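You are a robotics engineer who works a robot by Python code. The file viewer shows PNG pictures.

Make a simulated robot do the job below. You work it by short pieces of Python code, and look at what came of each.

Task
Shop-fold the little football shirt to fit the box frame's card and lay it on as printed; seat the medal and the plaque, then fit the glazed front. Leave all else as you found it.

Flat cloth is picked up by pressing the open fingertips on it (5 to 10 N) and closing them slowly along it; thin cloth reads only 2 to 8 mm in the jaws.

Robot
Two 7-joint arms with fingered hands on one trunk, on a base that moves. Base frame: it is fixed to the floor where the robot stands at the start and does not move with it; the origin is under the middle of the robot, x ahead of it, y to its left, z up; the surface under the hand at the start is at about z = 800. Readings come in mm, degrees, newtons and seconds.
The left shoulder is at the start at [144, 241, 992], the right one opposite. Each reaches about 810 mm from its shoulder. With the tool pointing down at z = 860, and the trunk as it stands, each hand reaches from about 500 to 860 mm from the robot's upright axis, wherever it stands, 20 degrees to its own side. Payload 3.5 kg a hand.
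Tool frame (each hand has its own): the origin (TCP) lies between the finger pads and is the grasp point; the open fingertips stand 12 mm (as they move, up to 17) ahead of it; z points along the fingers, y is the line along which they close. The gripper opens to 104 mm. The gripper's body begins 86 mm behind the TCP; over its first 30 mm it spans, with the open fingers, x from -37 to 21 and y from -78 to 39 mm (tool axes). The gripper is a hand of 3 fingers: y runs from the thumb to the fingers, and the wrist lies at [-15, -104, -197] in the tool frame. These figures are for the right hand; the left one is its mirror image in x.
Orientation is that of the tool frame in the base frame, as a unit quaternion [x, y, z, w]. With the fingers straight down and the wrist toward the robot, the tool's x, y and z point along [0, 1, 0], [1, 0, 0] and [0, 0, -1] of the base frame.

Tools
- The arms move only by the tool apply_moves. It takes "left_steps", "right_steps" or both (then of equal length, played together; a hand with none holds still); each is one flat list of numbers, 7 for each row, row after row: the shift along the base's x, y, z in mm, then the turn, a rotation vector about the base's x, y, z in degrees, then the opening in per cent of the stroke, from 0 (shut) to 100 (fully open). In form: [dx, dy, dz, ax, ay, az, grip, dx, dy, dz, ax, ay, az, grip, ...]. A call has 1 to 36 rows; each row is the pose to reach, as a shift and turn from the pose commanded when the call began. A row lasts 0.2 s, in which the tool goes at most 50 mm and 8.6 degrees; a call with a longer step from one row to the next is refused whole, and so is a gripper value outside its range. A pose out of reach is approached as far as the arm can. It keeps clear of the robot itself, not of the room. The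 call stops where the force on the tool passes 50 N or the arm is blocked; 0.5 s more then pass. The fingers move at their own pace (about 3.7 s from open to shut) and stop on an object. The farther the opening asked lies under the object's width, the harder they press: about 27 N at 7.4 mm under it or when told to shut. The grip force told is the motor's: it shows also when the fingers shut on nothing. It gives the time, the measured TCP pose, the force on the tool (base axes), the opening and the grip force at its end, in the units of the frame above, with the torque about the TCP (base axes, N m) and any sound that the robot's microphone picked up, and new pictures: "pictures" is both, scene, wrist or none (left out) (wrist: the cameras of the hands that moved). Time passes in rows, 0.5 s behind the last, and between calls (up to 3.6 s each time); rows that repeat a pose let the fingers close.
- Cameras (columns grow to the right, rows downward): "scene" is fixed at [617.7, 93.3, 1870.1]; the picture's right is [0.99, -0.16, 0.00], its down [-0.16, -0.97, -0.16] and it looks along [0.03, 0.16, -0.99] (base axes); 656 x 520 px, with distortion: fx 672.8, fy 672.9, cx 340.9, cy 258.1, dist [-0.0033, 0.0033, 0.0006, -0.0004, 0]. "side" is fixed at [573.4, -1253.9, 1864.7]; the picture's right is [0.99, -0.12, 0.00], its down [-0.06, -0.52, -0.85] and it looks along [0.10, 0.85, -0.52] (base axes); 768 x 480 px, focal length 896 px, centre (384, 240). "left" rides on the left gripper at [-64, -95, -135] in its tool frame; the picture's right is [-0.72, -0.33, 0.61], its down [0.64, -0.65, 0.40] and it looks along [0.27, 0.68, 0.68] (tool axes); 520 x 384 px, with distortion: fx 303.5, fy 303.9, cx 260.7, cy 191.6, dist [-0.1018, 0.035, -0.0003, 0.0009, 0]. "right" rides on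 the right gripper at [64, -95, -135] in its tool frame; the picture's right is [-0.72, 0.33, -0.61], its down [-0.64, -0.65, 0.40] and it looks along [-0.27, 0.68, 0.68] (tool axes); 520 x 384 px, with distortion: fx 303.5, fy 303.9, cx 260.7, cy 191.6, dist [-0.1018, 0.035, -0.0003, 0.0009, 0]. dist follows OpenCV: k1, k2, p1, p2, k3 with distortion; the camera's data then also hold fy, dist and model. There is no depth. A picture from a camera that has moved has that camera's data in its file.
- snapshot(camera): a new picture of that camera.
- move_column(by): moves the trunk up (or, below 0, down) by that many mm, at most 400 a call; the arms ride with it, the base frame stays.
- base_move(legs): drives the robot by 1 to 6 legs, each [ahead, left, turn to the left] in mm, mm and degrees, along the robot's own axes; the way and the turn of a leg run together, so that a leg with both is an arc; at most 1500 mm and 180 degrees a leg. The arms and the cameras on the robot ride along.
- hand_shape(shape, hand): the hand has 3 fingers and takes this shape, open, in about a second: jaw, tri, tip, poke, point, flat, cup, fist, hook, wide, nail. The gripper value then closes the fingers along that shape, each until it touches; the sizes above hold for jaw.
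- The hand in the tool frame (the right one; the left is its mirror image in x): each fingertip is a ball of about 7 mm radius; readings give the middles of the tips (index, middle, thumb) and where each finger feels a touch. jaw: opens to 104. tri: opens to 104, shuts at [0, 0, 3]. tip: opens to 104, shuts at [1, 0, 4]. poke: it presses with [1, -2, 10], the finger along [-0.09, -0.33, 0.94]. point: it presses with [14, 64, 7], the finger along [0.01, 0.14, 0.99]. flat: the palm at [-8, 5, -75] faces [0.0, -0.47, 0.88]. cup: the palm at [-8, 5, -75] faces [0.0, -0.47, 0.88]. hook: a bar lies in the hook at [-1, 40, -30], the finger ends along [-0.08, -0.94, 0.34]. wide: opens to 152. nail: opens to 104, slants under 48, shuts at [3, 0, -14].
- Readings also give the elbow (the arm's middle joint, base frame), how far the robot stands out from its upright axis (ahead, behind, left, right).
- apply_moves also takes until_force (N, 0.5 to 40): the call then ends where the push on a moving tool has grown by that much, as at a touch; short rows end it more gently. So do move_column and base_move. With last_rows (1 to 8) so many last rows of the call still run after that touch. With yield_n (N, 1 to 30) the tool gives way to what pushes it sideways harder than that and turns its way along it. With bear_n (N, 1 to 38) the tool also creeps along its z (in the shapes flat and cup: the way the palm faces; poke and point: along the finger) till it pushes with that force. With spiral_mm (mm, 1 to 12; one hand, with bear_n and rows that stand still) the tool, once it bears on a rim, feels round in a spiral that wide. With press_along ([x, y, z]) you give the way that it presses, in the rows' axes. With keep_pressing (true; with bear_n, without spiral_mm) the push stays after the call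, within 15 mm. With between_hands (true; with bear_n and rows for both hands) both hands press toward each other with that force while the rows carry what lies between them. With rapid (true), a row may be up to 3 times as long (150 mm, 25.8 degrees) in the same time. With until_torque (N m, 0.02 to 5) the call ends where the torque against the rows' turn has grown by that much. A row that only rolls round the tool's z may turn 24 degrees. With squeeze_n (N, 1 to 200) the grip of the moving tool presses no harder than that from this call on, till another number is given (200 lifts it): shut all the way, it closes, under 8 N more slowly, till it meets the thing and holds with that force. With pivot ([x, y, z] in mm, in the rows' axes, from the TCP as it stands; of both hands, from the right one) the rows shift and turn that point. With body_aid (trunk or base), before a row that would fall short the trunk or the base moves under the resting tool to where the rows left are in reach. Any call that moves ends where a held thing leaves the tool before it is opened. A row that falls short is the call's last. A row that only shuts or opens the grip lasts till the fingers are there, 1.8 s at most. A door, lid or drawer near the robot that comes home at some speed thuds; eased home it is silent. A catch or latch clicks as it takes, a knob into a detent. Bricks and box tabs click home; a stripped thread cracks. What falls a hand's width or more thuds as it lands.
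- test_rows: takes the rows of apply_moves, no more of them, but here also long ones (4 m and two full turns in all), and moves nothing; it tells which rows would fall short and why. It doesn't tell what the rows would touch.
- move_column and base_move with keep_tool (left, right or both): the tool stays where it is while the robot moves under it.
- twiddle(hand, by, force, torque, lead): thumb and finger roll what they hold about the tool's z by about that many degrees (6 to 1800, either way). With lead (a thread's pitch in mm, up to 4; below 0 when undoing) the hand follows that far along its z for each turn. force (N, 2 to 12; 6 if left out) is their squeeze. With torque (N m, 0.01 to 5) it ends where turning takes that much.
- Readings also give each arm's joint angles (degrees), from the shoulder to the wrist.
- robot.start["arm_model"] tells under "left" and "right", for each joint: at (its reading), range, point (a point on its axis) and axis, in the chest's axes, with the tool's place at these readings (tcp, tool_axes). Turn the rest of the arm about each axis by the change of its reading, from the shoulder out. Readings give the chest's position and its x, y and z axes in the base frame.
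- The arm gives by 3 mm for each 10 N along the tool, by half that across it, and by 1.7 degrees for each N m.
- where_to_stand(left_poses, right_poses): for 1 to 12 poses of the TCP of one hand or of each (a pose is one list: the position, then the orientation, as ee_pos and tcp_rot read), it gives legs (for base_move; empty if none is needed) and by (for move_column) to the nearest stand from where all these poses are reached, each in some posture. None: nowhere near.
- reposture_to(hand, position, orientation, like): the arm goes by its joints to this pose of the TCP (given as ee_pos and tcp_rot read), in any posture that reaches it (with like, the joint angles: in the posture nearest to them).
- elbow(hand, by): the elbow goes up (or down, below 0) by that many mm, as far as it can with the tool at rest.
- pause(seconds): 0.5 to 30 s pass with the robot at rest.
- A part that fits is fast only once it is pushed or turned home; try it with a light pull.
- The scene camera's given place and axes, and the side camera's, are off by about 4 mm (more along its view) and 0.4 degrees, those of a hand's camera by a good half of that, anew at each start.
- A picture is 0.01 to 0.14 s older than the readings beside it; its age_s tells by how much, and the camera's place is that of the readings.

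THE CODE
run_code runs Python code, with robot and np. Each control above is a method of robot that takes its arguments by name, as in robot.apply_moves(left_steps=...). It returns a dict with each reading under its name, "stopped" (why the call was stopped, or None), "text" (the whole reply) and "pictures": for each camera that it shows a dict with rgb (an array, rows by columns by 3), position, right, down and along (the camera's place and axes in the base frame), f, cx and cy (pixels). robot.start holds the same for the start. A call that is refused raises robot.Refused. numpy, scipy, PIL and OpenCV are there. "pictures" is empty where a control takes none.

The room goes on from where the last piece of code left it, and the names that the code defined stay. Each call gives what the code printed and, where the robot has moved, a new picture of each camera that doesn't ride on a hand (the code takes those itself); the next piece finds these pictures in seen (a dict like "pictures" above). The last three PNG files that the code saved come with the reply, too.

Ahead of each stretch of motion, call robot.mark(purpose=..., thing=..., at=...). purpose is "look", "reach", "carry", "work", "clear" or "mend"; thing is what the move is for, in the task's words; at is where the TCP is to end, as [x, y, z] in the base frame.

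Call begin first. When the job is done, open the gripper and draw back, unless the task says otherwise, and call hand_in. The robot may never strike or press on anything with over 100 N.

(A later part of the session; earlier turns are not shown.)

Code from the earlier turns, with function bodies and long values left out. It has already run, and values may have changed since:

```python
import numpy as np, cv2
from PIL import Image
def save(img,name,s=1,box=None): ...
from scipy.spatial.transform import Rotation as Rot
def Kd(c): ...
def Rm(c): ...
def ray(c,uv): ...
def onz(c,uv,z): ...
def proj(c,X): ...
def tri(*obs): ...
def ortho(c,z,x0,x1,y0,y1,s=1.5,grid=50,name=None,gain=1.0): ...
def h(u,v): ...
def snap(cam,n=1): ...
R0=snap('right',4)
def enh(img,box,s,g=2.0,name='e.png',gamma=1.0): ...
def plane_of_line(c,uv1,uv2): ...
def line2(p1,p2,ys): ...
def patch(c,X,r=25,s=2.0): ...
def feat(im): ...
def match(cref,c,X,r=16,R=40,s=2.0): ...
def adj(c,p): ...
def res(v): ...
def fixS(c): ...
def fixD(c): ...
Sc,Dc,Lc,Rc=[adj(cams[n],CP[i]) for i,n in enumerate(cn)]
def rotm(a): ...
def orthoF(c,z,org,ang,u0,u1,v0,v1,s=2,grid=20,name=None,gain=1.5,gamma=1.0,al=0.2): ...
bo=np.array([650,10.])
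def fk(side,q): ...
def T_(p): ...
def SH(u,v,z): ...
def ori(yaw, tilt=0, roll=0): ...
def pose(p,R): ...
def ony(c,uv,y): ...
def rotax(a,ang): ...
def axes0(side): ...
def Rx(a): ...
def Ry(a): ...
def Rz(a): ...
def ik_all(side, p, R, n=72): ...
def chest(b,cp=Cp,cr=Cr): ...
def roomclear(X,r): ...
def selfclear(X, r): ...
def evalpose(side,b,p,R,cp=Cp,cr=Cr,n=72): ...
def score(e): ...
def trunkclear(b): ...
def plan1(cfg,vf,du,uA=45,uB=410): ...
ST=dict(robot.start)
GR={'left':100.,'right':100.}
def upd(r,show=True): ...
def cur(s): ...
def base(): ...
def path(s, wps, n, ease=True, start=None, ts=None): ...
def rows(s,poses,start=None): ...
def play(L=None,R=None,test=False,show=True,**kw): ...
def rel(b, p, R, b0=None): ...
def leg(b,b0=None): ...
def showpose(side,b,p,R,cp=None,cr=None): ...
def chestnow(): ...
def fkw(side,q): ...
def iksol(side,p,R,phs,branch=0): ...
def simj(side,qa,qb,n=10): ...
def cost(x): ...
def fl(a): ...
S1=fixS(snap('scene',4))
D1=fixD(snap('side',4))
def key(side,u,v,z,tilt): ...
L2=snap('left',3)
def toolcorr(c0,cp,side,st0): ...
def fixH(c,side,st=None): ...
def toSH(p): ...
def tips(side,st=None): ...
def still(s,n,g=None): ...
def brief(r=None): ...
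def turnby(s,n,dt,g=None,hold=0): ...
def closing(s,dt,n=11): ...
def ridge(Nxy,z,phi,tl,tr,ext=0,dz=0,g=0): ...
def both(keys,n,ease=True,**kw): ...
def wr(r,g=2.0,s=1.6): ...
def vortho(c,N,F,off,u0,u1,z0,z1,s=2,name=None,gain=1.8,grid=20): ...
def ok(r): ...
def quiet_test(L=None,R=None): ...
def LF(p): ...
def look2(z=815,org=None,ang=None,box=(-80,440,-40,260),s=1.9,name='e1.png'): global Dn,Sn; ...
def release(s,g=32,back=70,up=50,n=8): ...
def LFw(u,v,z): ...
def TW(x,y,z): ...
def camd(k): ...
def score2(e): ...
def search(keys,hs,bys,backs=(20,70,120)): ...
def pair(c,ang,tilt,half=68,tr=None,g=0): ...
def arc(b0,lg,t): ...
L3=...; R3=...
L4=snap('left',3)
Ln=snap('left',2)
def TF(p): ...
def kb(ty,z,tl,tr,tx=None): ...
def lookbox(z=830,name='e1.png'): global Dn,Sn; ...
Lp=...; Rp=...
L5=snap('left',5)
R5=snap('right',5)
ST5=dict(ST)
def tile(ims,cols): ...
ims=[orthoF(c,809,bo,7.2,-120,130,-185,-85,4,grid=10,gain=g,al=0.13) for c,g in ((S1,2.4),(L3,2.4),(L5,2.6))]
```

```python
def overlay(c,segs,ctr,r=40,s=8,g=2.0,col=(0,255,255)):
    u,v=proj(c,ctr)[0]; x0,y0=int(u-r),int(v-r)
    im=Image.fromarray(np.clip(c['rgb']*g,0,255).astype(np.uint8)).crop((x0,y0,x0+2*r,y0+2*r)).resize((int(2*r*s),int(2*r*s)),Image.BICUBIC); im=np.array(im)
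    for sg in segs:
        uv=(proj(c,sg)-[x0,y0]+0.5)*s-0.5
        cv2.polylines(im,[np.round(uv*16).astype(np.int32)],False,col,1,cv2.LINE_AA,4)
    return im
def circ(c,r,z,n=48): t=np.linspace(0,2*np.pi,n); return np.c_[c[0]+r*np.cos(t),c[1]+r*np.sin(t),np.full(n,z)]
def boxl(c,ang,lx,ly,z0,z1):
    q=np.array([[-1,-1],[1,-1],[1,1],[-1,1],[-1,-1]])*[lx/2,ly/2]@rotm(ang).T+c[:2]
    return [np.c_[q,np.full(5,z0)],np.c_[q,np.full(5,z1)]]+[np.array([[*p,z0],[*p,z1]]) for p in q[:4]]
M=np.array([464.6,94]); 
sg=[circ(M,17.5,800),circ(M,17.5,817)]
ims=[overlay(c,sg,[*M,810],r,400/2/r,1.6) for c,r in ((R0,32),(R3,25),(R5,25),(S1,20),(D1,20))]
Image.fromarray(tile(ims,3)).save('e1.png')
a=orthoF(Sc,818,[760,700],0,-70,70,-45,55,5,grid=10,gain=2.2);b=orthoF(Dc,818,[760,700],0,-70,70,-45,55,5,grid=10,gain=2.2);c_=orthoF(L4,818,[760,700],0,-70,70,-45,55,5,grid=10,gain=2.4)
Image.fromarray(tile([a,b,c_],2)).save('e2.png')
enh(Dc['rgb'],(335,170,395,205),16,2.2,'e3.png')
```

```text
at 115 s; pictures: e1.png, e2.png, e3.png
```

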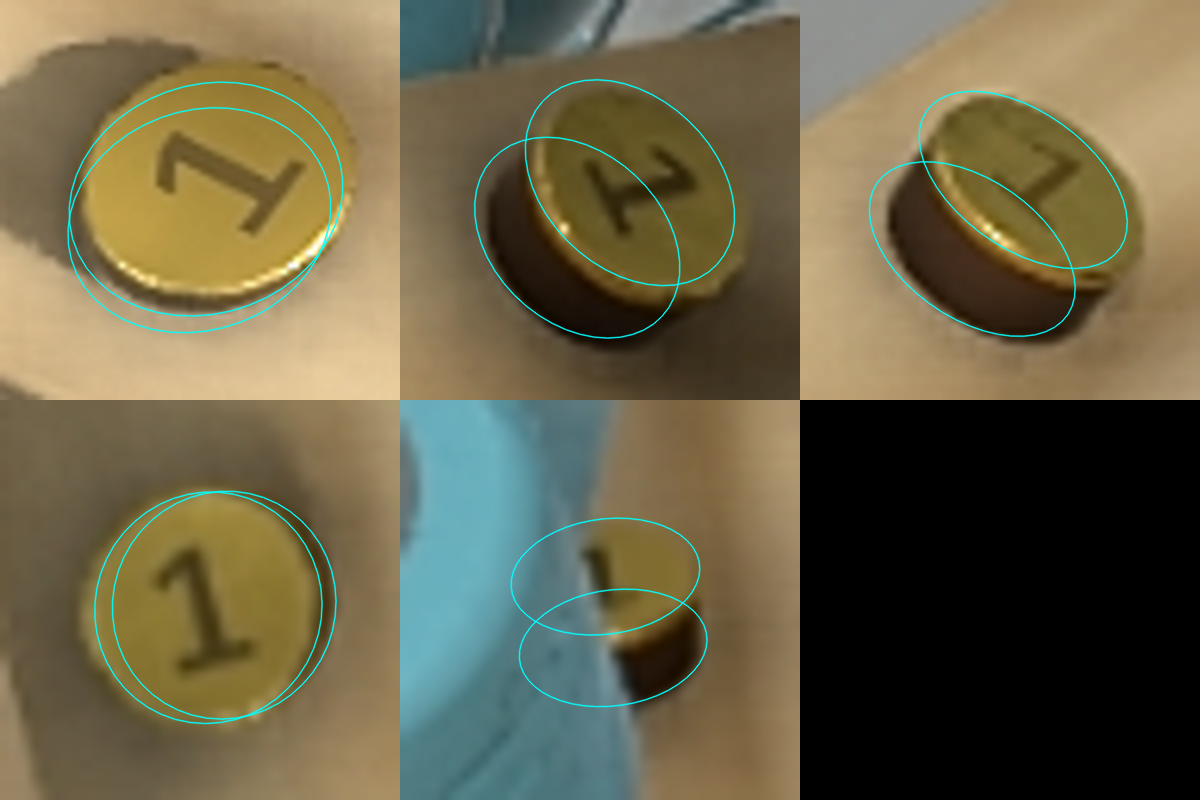

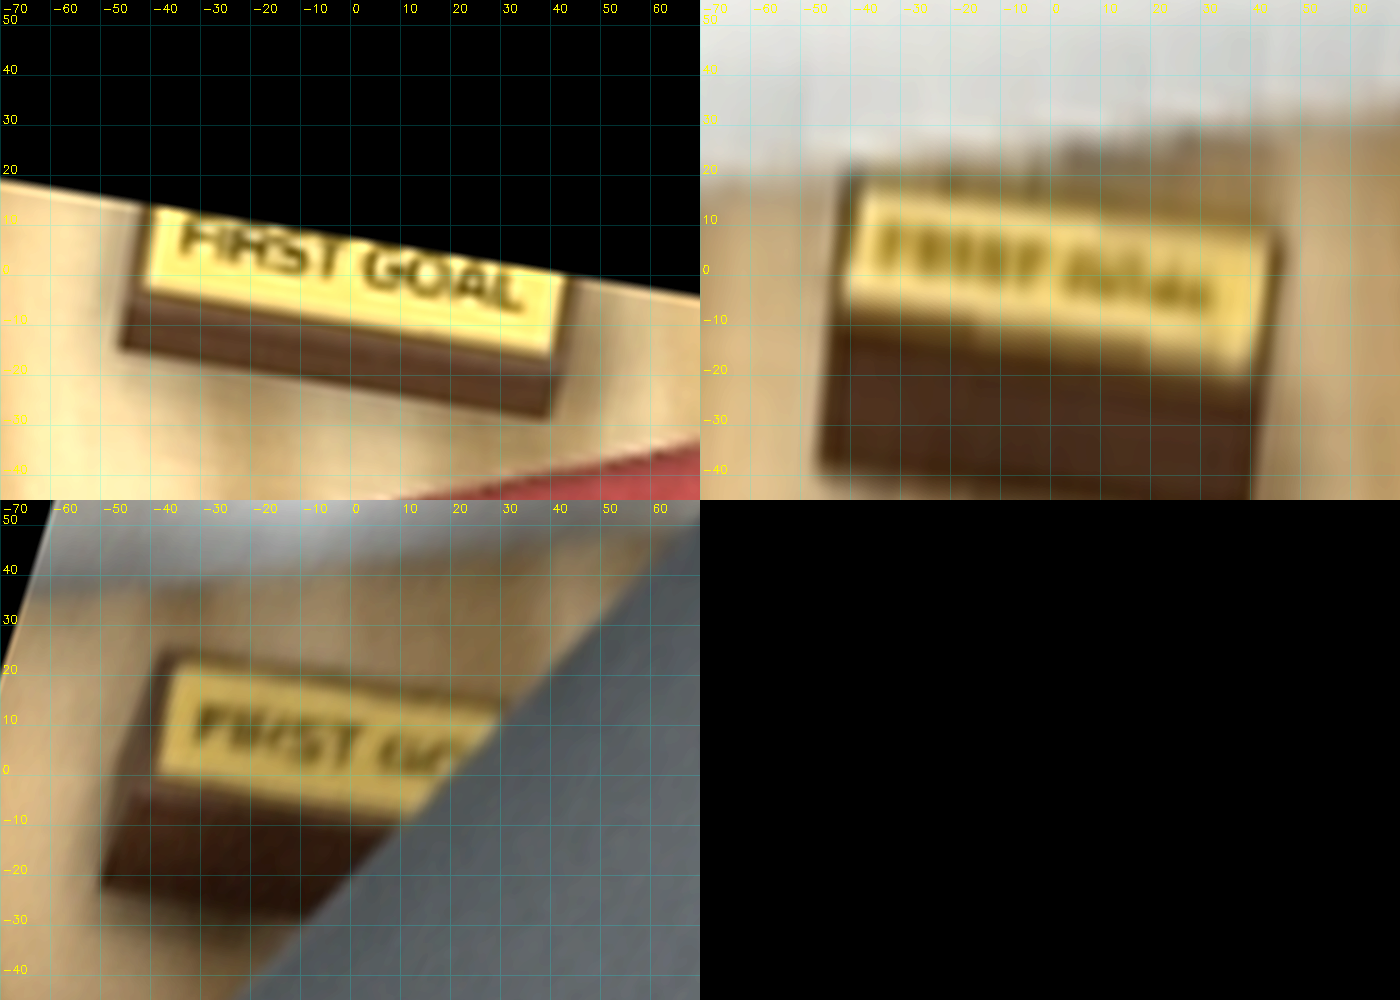

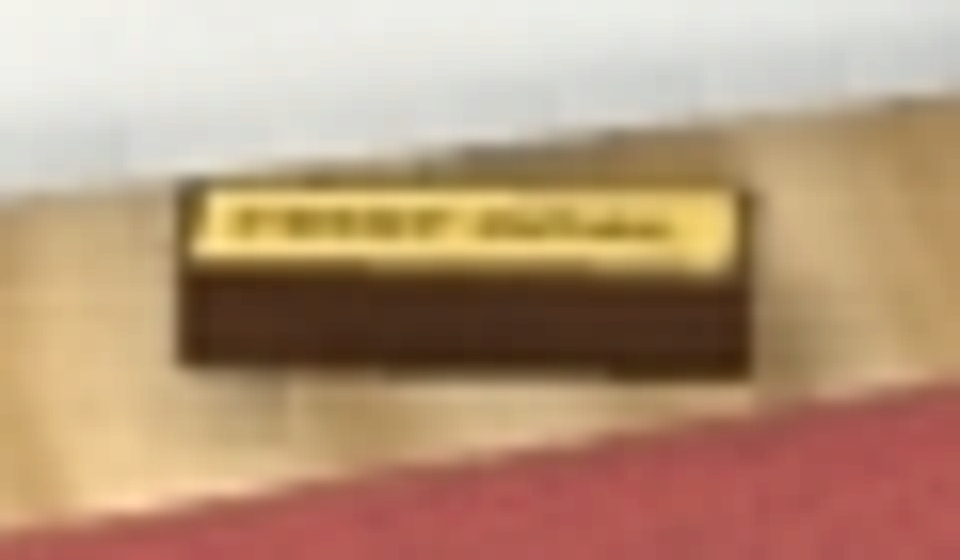

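```python
def toolcam(side):
    m=1 if side=='right' else -1
    c=dict(R5 if side=='right' else L5); R=Rot.from_quat(ST5[side+'_tcp_rot']); p=np.array(ST5[side+'_ee_pos'])
    c['position']=R.inv().apply(c['position']-p)
    for k in ('right','down','along'): c[k]=R.inv().apply(c[k])
    return c
TCm={s:toolcam(s) for s in ('left','right')}
print({k:np.round(TCm['right'][k],3) for k in ('position','right','down','along')})
def onx(c,uv,x): o,v=ray(c,uv); return (o+v*(x-o[0])/v[0]).round(1)
enh(R5['rgb'],(200,110,400,340),5,2.0,'e1.png'); enh(L5['rgb'],(130,110,330,340),5,3.0,'e2.png')
print('open43 index PIP',onx(TCm['right'],(463/1.6,259/1.6),14),'DIP',onx(TCm['right'],(421/1.6,301/1.6),13),'thumb IP',onx(TCm['right'],(367/1.6,468/1.6),9))
print('shut index PIP',onx(TCm['right'],(443/1.6,278/1.6),15),'DIP',onx(TCm['right'],(397/1.6,324/1.6),15),'thumb',onx(TCm['right'],(388/1.6,408/1.6),10))
print('shut left: index PIP',onx(TCm['left'],(400/1.6,275/1.6),-19),'middle PIP',onx(TCm['left'],(343/1.6,310/1.6),3),'DIP',onx(TCm['left'],(395/1.6,365/1.6),4))
print('open43 left middle DIP',onx(TCm['left'],(378/1.6,319/1.6),4))
```

```text
{'position': array([  63.567,  -93.863, -134.679]), 'right': array([-0.719,  0.326, -0.614]), 'down': array([-0.641, -0.654,  0.402]), 'along': array([-0.271,  0.683,  0.679])}
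open43 index PIP [ 14.   45.8 -30.2] DIP [13.  36.3 -8.9] thumb IP [  9. -37. -18.]
shut index PIP [ 15.   38.3 -23.3] DIP [15.  25.  -2.4] thumb [ 10.  -16.  -16.2]
shut left: index PIP [-19.   37.3 -23.3] middle PIP [  3.   33.1 -33.2] DIP [  4.   17.  -10.2]
open43 left middle DIP [ 4.  43.1 -9.1]
at 115 s; pictures: e1.png, e2.png
```

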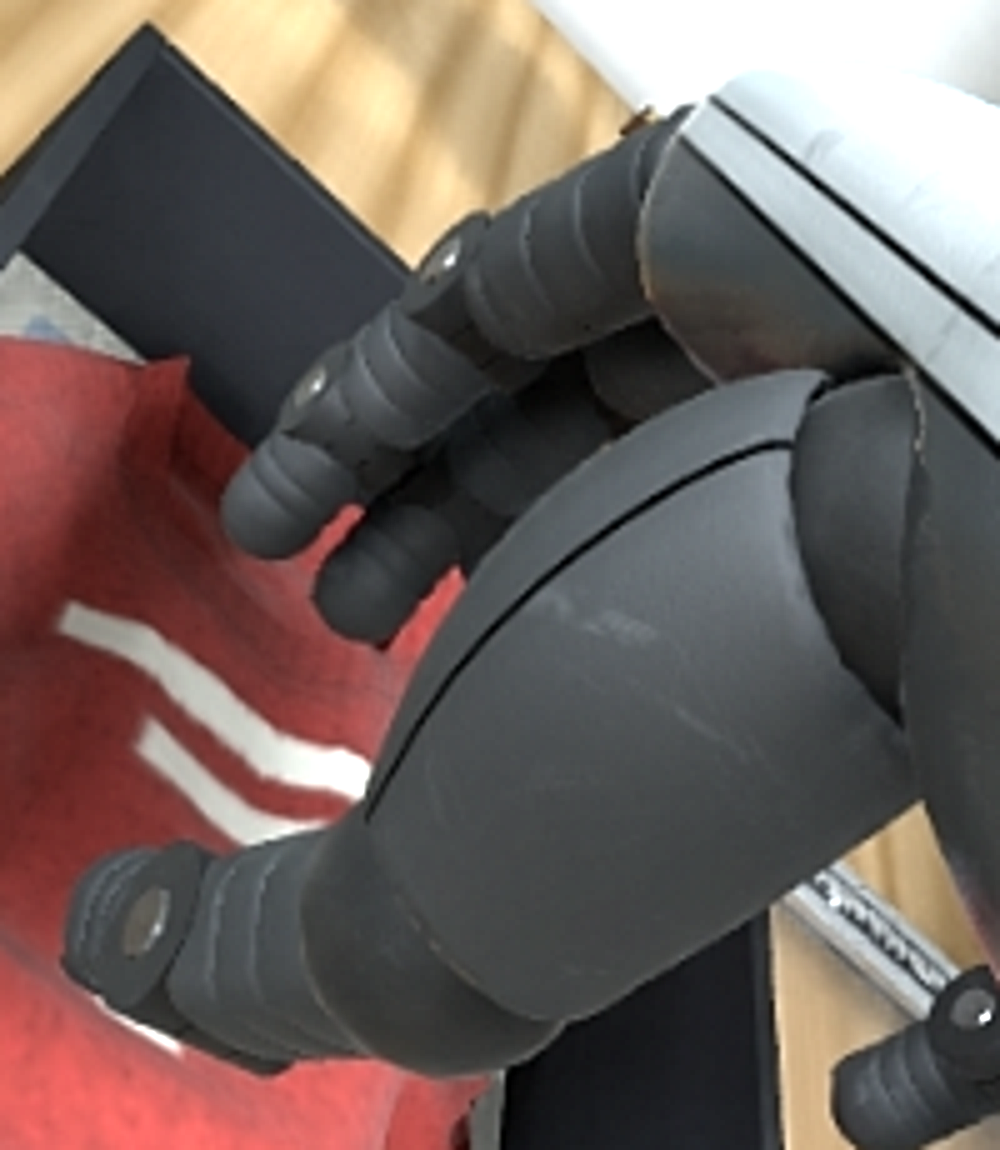

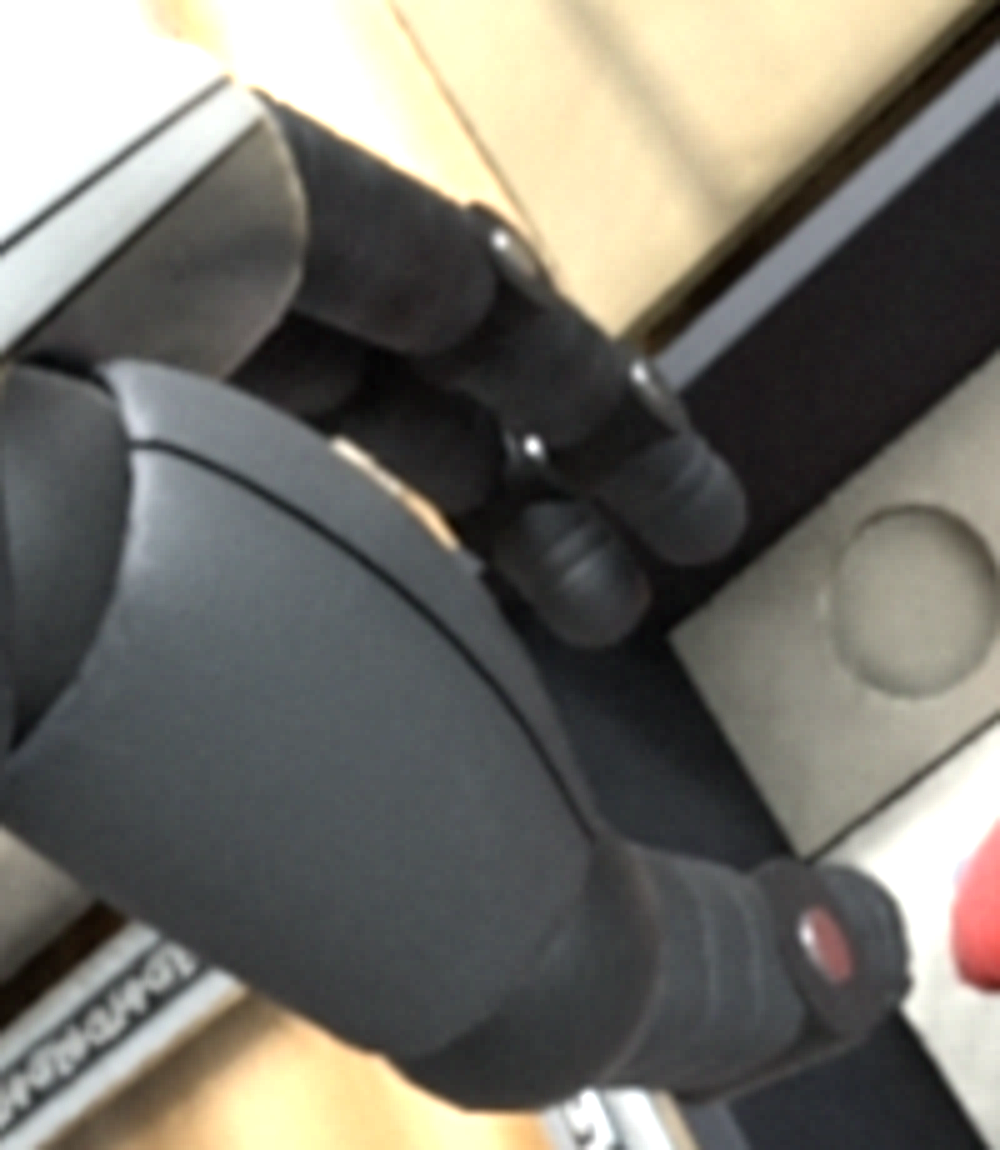

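```python
ims=[orthoF(c,815,bo,7.2,130,480,-220,220,1.6,grid=20,gain=g,al=0.15) for c,g in ((S1,1.8),(D1,2.0),(L2,2.4),(R0,1.8))]
Image.fromarray(tile(ims,2)).save('e1.png')
enh(L2['rgb'],(150,0,400,190),5,2.4,'e2.png')
enh(S1['rgb'],(430,240,560,370),8,1.8,'e3.png')
```

```text
at 115 s; pictures: e1.png, e2.png, e3.png
```

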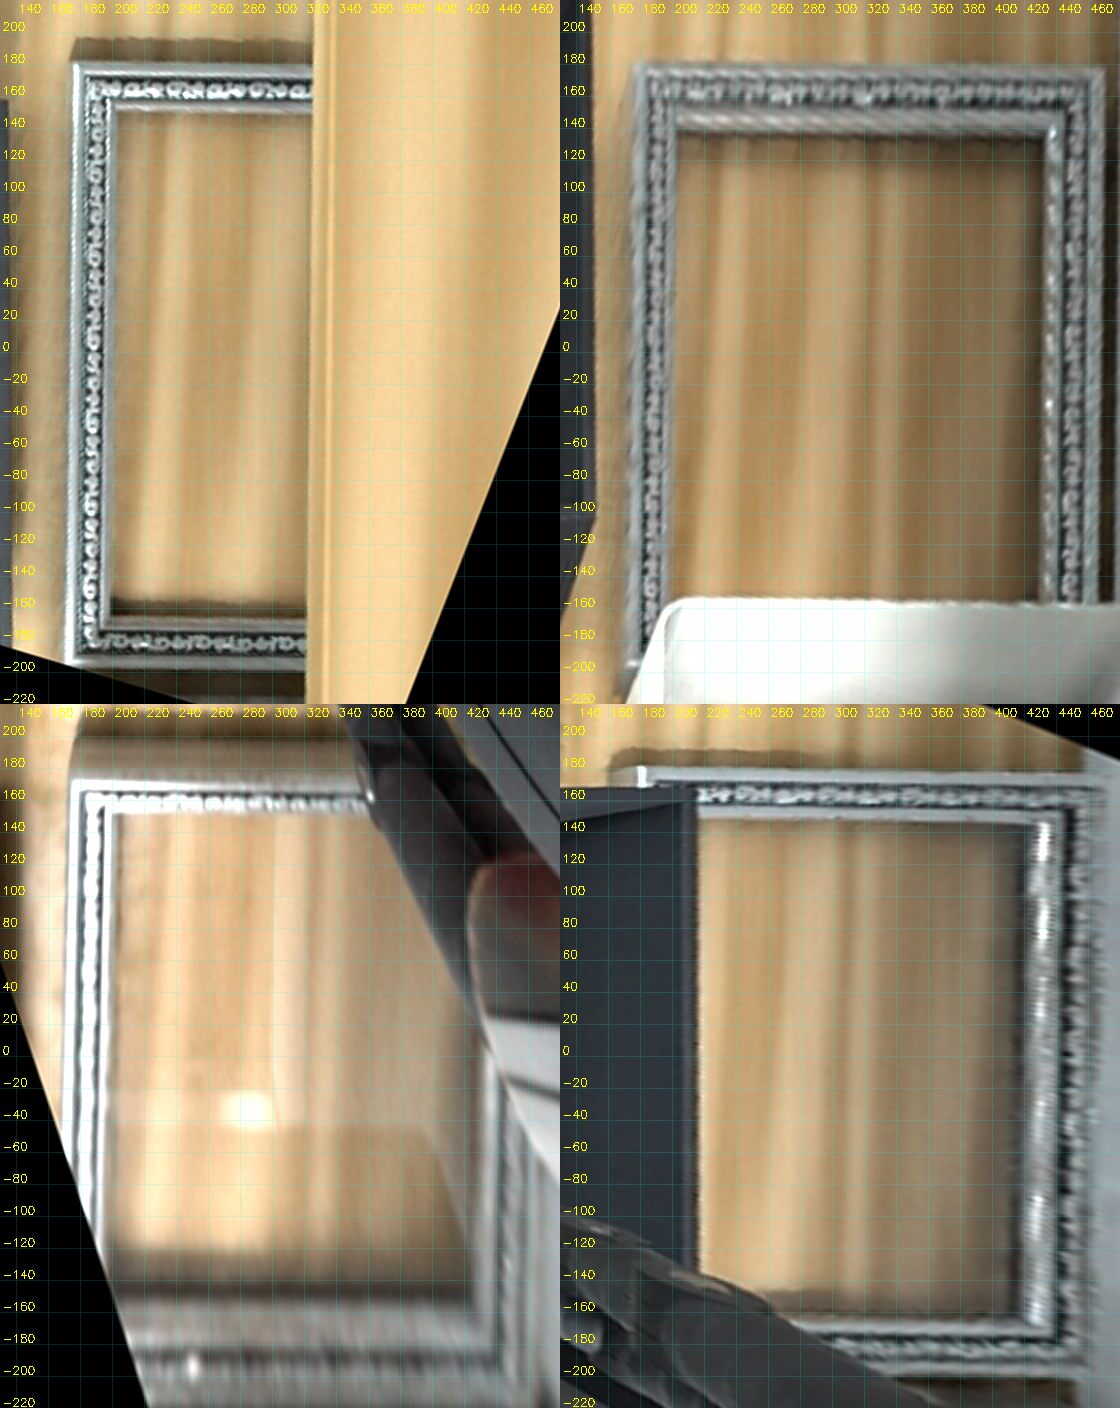

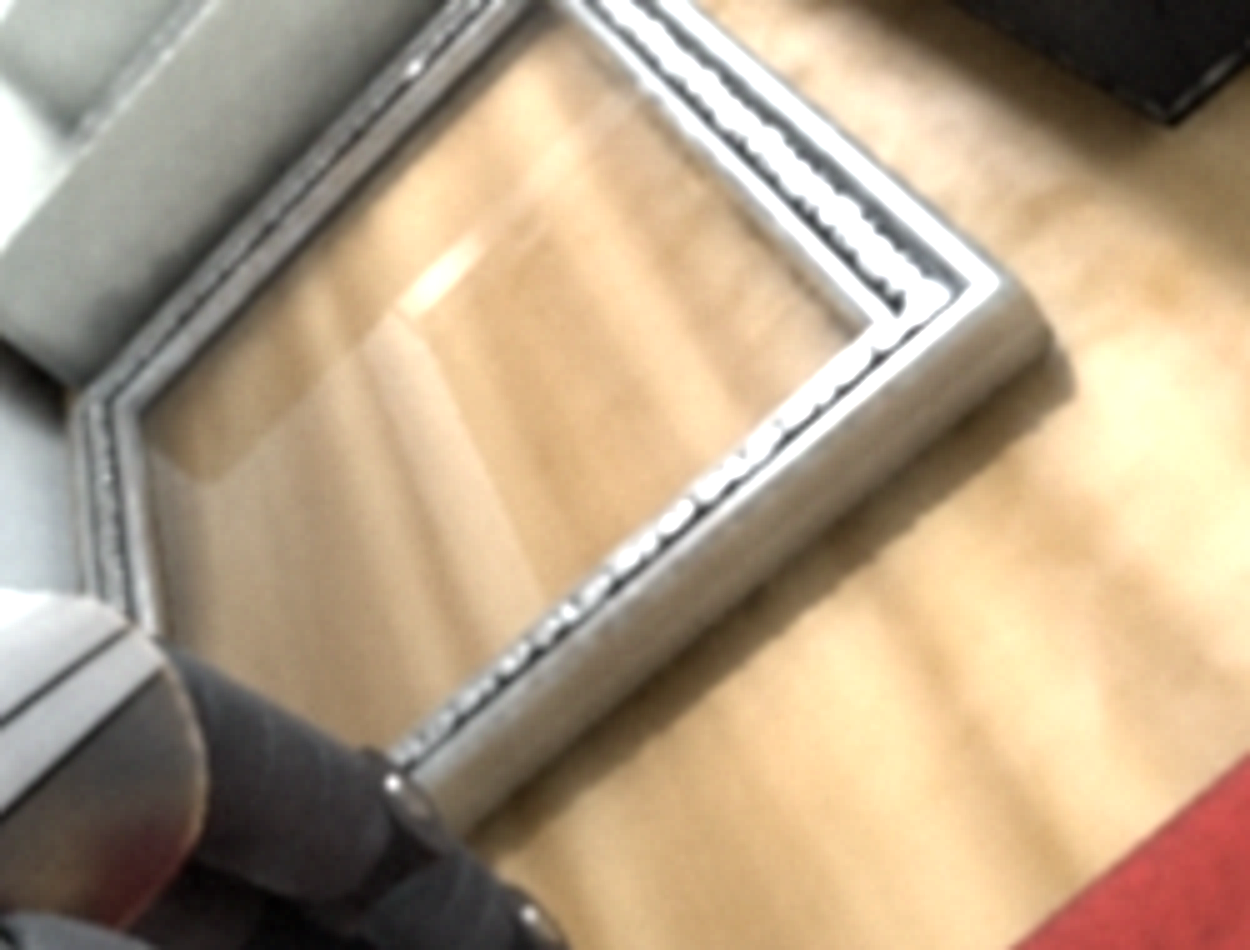

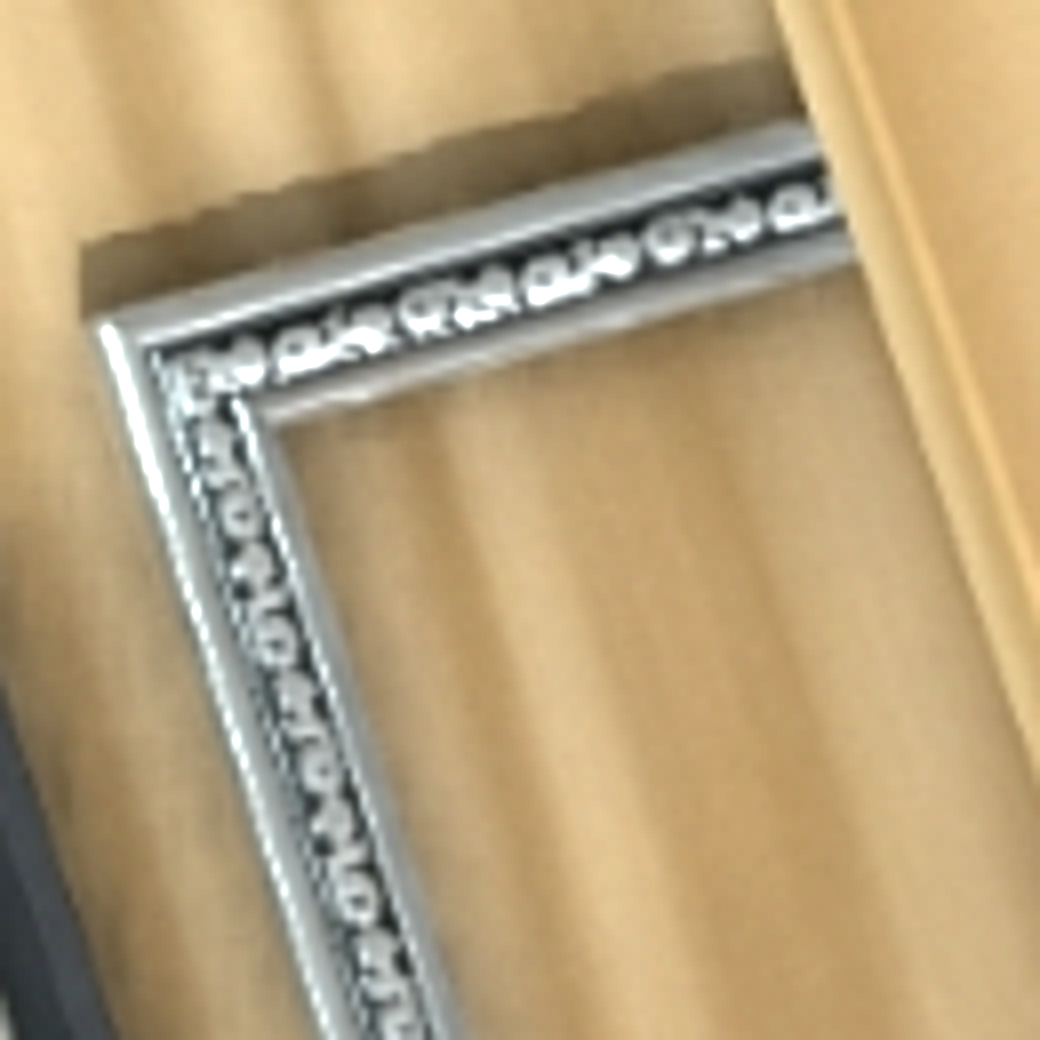

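```python
for uv in [(126,377),(133,380),(59,337),(30,384)]: print('floor R0',onz(R0,uv,0).round())
for uv in [(590/1.8,115/1.8),(660/1.8,120/1.8),(640/1.8,90/1.8),(715/1.8,125/1.8),(505/1.8,172/1.8)]: print('floor Ln',onz(Ln,uv,0).round())
PQ=np.array([761.,704]);PQa=-9.3
def oriL(yaw,tilt,lean): # lean>0: top of the hand leans to its right
    return ori(yaw,tilt,lean)
R=oriL(PQa+4,0,12); W=np.r_[PQ,815]+R.apply([15,-104,-197]); print(W,TF(W))
search([((np.r_[PQ,815],R),None),((np.r_[PQ+[-10,-40],900],R),None)],range(-10,41,5),range(0,281,40),backs=(20,50))
print()
MD=np.array([463.5,93.]); RS=np.array([70.5,-140.5]); SL=np.array([-36.5,-140.5])
search([(None,(np.r_[MD,815],ori(2))),(None,(np.r_[MD,900],ori(2))),((TW(*SL,820),ori(7.2)),(TW(*RS,820),ori(7.2,12))),((TW(*SL,930),ori(7.2)),(TW(*RS,930),ori(7.2,12)))],range(-30,16,10),range(-40,241,40),backs=(100,140,180,220))
```

```text
floor R0 [ 508. -264.    0.]
floor R0 [ 510. -290.    0.]
floor R0 [510. -14.   0.]
floor R0 [379. -30.   0.]
floor Ln [  519. -2507.     0.]
floor Ln [  333. -2066.     0.]
floor Ln [  294. -2375.     0.]
floor Ln [  224. -1800.     0.]
floor Ln [ 1011. -2646.     0.]
[ 655.01654219  687.43253426 1010.81375271] [  89.9  671.5 1010.8]
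(10, array([204.,   0., -10.]), array([10., 49.]))
(10, array([174.,   0., -10.]), array([10., 49.]))
(10, array([200.,  40., -10.]), array([10., 49.]))
(10, array([170.,  40., -10.]), array([10., 49.]))
(10, array([196.,  80., -10.]), array([10., 49.]))
(10, array([166.,  80., -10.]), array([10., 49.]))
(10, array([192., 120., -10.]), array([10., 49.]))
(10, array([162., 120., -10.]), array([10., 49.]))

(44, array([  0.,  40., -10.]), array([44., 48., 51., 60., 44., 99.]))
(35, array([ 21., 120., -20.]), array([37., 35., 56., 60., 49., 68.]))
(33, array([ 17., -40.,   0.]), array([ 33.,  37.,  50.,  60.,  46., 116.]))
(26, array([ 25.,  80., -20.]), array([26., 27., 76., 60., 73., 71.]))
(22, array([ 36.,  80., -10.]), array([ 22.,  24.,  28.,  60.,  22., 119.]))
(21, array([ 43., 200., -30.]), array([40., 37., 58., 37., 50., 21.]))
(21, array([  4.,   0., -10.]), array([21., 25., 74., 60., 70., 90.]))
(20, array([ 56., 160., -20.]), array([ 20.,  20.,  29.,  60.,  21., 108.]))
at 115 s; pictures: none, as the robot has not moved
```

```python
Rq=oriL(PQa+4,0,12)
for p in (np.r_[PQ,815],np.r_[PQ+[-5,-25],880],np.r_[PQ+[-10,-80],930]): showpose('left',base(),p,Rq)
e=evalpose('left',base(),np.r_[PQ,815],Rq.as_matrix(),n=24)
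for i in range(2,13): print(e['ph'][i],e['El'][i].round(),TF(e['El'][i]),[o[0][i].round() for o in e['out'] if o[1][i]>0][:1])
wp=[(np.array([745.,200,965]),ori(-55,-5,3),70),(np.array([752.,480,940]),ori(-20,0,9),100),(np.r_[PQ+[-8,-70],905],Rq,100)]
Lp=path('left',wp,24); print(quiet_test(Lp)); print(quiet_test([Lp[i] for i in range(3,24,4)]+[(np.r_[PQ,815],Rq,100)]))
```

```text
left [761. 704. 815.] L 445 W [ 655.  688. 1011.] | 0:(15,-24,153) 14:(23,-2,159) 29:(32,10,165) 45:(41,10,170) 59:(37,10,173) 74:(36,10,174) 90:(33,10,172) 105:(28,10,169) 119:(22,10,165) 135:(16,10,160) 149:(10,10,154) 165:(4,10,149) 180:(5,10,143) 194:(16,10,138) 210:(27,10,133) 224:(38,10,130) 239:(31,10,129) 254:(21,10,129) 270:(14,10,131) 285:(7,10,134) 299:(4,10,138) 315:(2,-15,141) 330:(4,-30,144) 344:(8,-34,148)
left [756. 679. 880.] L 430 W [ 650.  663. 1076.] | 0:(6,6,161) 14:(15,29,166) 29:(25,34,171) 45:(29,25,173) 59:(37,19,174) 74:(33,24,172) 90:(27,34,168) 105:(20,34,163) 119:(13,34,157) 135:(6,34,150) 149:(0,34,143) 194:(10,34,125) 210:(21,34,121) 224:(32,34,120) 239:(26,34,121) 254:(16,34,123) 270:(7,34,127)
left [751. 624. 930.] L 401 W [ 645.  608. 1126.] | 14:(6,52,170) 29:(17,38,174) 45:(29,24,175) 59:(37,22,174) 74:(30,31,170) 90:(21,52,164) 105:(12,82,156) 119:(4,88,147) 194:(5,88,97) 210:(16,88,101) 224:(27,88,100) 239:(23,88,102) 254:(11,88,107) 270:(1,88,115)
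29.999999999999996 [418. 619. 879.] [-154.1  632.8  878.8] [array([ -2.,  63.,  59.,  92.,  62., -83., -20.])]
45.0 [396. 634. 920.] [-174.2  651.1  919.6] [array([-24.,  67.,  68.,  92.,  71., -72., -15.])]
59.99999999999999 [382. 642. 966.] [-186.5  661.   966.1] [array([-52.,  70.,  83.,  92.,  80., -62., -12.])]
74.99999999999999 [ 378.  643. 1015.] [-190.2  661.8 1015. ] [array([ 97., 110., -79.,  92.,  89., -50., -11.])]
90.0 [ 385.  635. 1063.] [-184.9  653.4 1063.1] [array([ 71., 114., -65.,  92., 100., -39., -12.])]
105.0 [ 400.  620. 1107.] [-171.1  636.5 1107. ] [array([ 50., 119., -57.,  92., 115., -29., -18.])]
119.99999999999999 [ 425.  598. 1144.] [-149.6  612.1 1143.8] [array([ 34., 125., -54.,  92., 140., -20., -34.])]
135.0 [ 456.  572. 1171.] [-122.   581.9 1170.9] [array([ 20., 131., -54.,  92.,   3.,  16., 111.])]
149.99999999999997 [ 492.  542. 1187.] [ -90.2  548.1 1186.6] [array([   8.,  137.,  -56.,   92., -135.,  -21., -102.])]
165.0 [ 530.  512. 1190.] [ -56.2  512.8 1189.7] [array([  -4.,  142.,  -59.,   92., -112.,  -30., -116.])]
180.0 [ 568.  482. 1180.] [ -22.4  478.5 1180. ] [array([ 165.,   33.,  116.,   92.,  -98.,  -41., -121.])]
True
True
at 115 s; pictures: scene, side
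```

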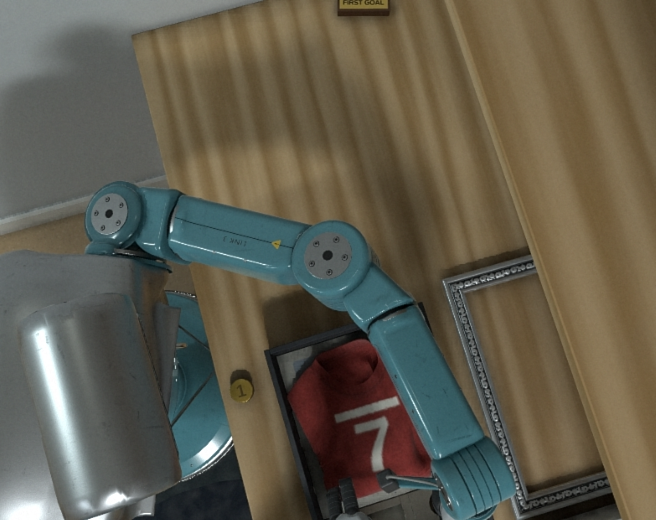

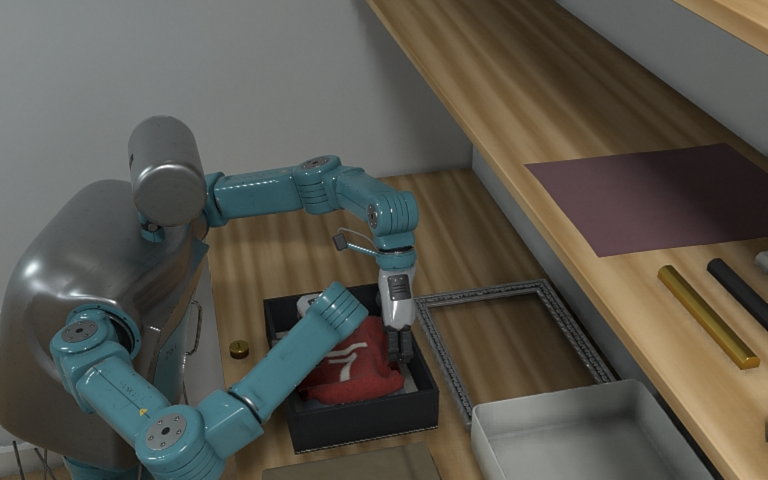

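```python
B4=np.array([190.,40,8]); print(trunkclear(B4),[round(trunkclear(arc(base(),leg(B4),t))) for t in np.linspace(0,1,6)])
for p in (np.r_[PQ,815],np.r_[PQ+[-8,-70],905]): showpose('left',B4,p,Rq)
okk=quiet_test([rel(B4,p,R)+(g,) for p,R,g in wp+[(np.r_[PQ,815],Rq,100)]]); print(okk)
if okk:
    robot.mark(purpose='reach',thing='plaque',at=fl(np.r_[PQ,815]))
    r=upd(robot.base_move(legs=[leg(B4)]),False); brief(r); print(base())
    L6=snap('left',3);R6=snap('right',3);ST6=dict(ST)
    enh(L6['rgb'],(0,0,520,384),1.8,2.0,'left.png');enh(R6['rgb'],(0,0,520,384),1.8,1.8,'right.png')
```

```text
42.43644408680669 [30, 36, 40, 44, 46, 42]
left [761. 704. 815.] L 527 W [ 655.  688. 1011.] | 0:(26,10,147) 14:(31,10,154) 29:(38,10,160) 45:(45,10,164) 59:(52,10,167) 74:(56,10,168) 90:(25,10,167) 105:(28,10,164) 119:(22,10,160) 135:(15,10,154) 149:(7,10,147) 165:(0,10,140) 180:(0,10,132) 194:(11,10,125) 210:(22,10,119) 224:(33,10,114) 239:(33,10,110) 254:(33,10,109) 270:(30,10,110) 285:(25,10,114) 299:(22,10,119) 315:(20,10,125) 330:(21,10,132) 344:(23,10,140)
left [753. 634. 905.] L 484 W [ 647.  618. 1101.] | 0:(9,47,145) 14:(16,61,154) 29:(23,78,161) 45:(32,78,166) 59:(42,75,169) 74:(31,74,169) 90:(32,78,167) 105:(24,78,162) 119:(15,78,155) 135:(6,78,146) 180:(4,78,113) 194:(14,78,102) 210:(21,78,93) 224:(21,78,87) 239:(19,78,83) 254:(19,78,83) 270:(19,78,86) 285:(12,78,93) 299:(7,78,102) 315:(4,66,112) 330:(3,49,123) 344:(5,43,134)
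True
left [786.1  42.8 939.9] yaw -60.3 tilt -15.2 roll 0.1 F [0.1, -0.2, 0.2] T [0.05, 0.01, -0.02] w 42.9 gf 0.1 el [587.0, 287.0, 1083.0] q [127.7, -4.1, -83.2, 53.5, 103.8, -82.9, -8.1] tips [[-5.9, 28.3, 4.9], [11.8, 29.3, 4.0], [0.4, -28.5, 3.1]]
right [668.7 -11.3 945.4] yaw 119.8 tilt 12.4 roll 0.0 F [-0.6, 0.3, 0.6] T [-0.08, -0.13, -0.03] w 42.9 gf 0.1 el [612.0, -352.0, 1023.0] q [116.7, 47.8, -74.6, 101.7, 138.4, -78.8, -53.2] tips [[5.3, 28.9, 4.2], [-10.5, 28.1, 4.0], [-0.2, -29.7, 2.0]]
t 116.5 stopped None []
[188.3  39.2   8. ]
at 117 s; pictures: scene, side, left.png, right.png
```

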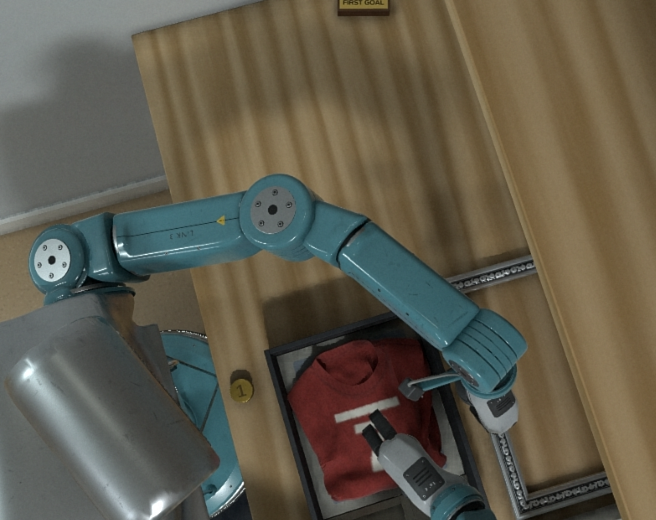

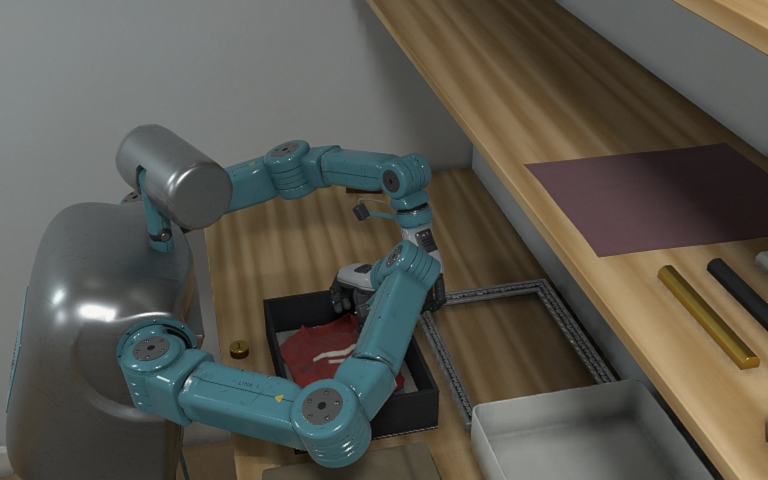

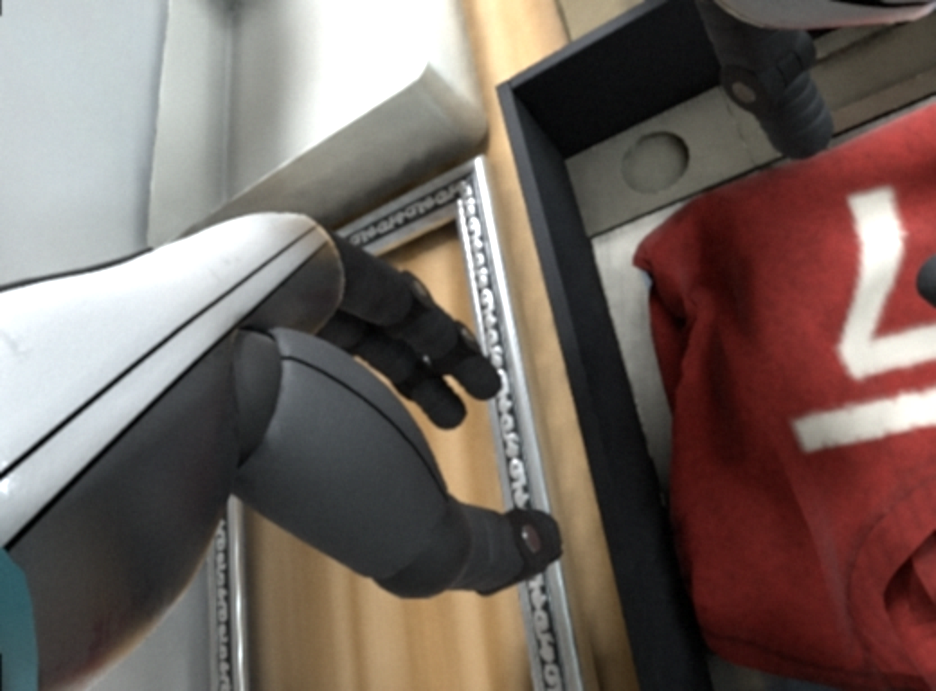

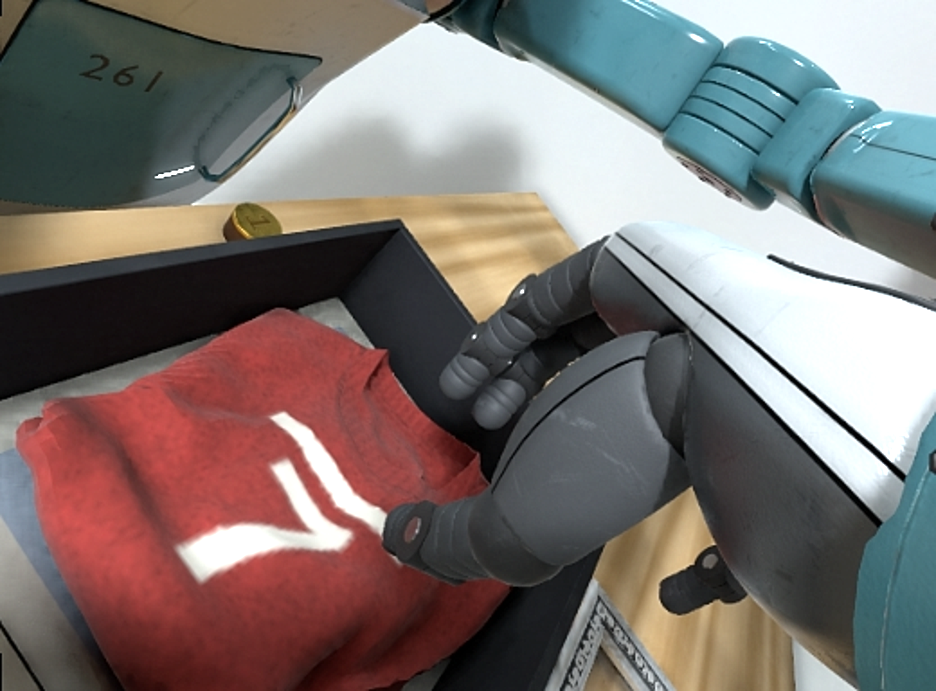

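```python
BC=np.array([0.,40,-10])
pRm,RRm=rel(BC,np.array([505.,40,935]),ori(2,8))
print(pRm)
wp=[(np.array([775.,260,960]),ori(-40,-6,4),75),(np.array([758.,500,935]),ori(-16,0,10),100),(np.r_[PQ+[-6,-50],890],Rq,100)]
Lp=path('left',wp,20); Rp=path('right',[(pRm,RRm,43)],20)
if quiet_test(Lp,Rp):
    r=play(Lp,Rp,show=False); brief(r)
    L7=snap('left',4);ST7=dict(ST); S7=fixS(snap('scene',3)); D7=fixD(snap('side',3))
    enh(L7['rgb'],(0,0,520,384),2,2.4,'left.png')
    orthoF(L7,818,[760,700],0,-80,80,-50,80,5,grid=10,gain=2.6,name='e1.png')
    print(TF(np.array(ST['left_elbow'])))
```

```text
[668.58354073 195.25358216 935.        ]
left [754.4 654.  890.1] yaw -5.6 tilt -0.0 roll 11.9 F [-0.3, -1.1, -0.4] T [0.16, -0.08, 0.06] w 98.0 gf 0.1 el [382.0, 587.0, 1017.0] q [121.4, 71.1, -86.2, 74.2, 86.1, -66.1, -14.1] tips [[-5.8, 57.9, 2.4], [11.3, 59.1, 3.9], [0.3, -59.1, 2.4]]
right [668.5 194.9 935.4] yaw 20.1 tilt 7.9 roll -0.1 F [-0.1, 0.0, -0.4] T [0.05, -0.07, 0.01] w 44.6 gf 0.1 el [603.0, -133.0, 1173.0] q [148.1, 2.8, -97.5, 108.1, 78.8, -76.5, 97.8] tips [[5.3, 28.9, 4.2], [-10.1, 29.1, 3.2], [-0.4, -31.0, 2.8]]
t 121.0 stopped None []
[-193.6  606.  1017. ]
at 121 s; pictures: scene, side, left.png, e1.png
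```

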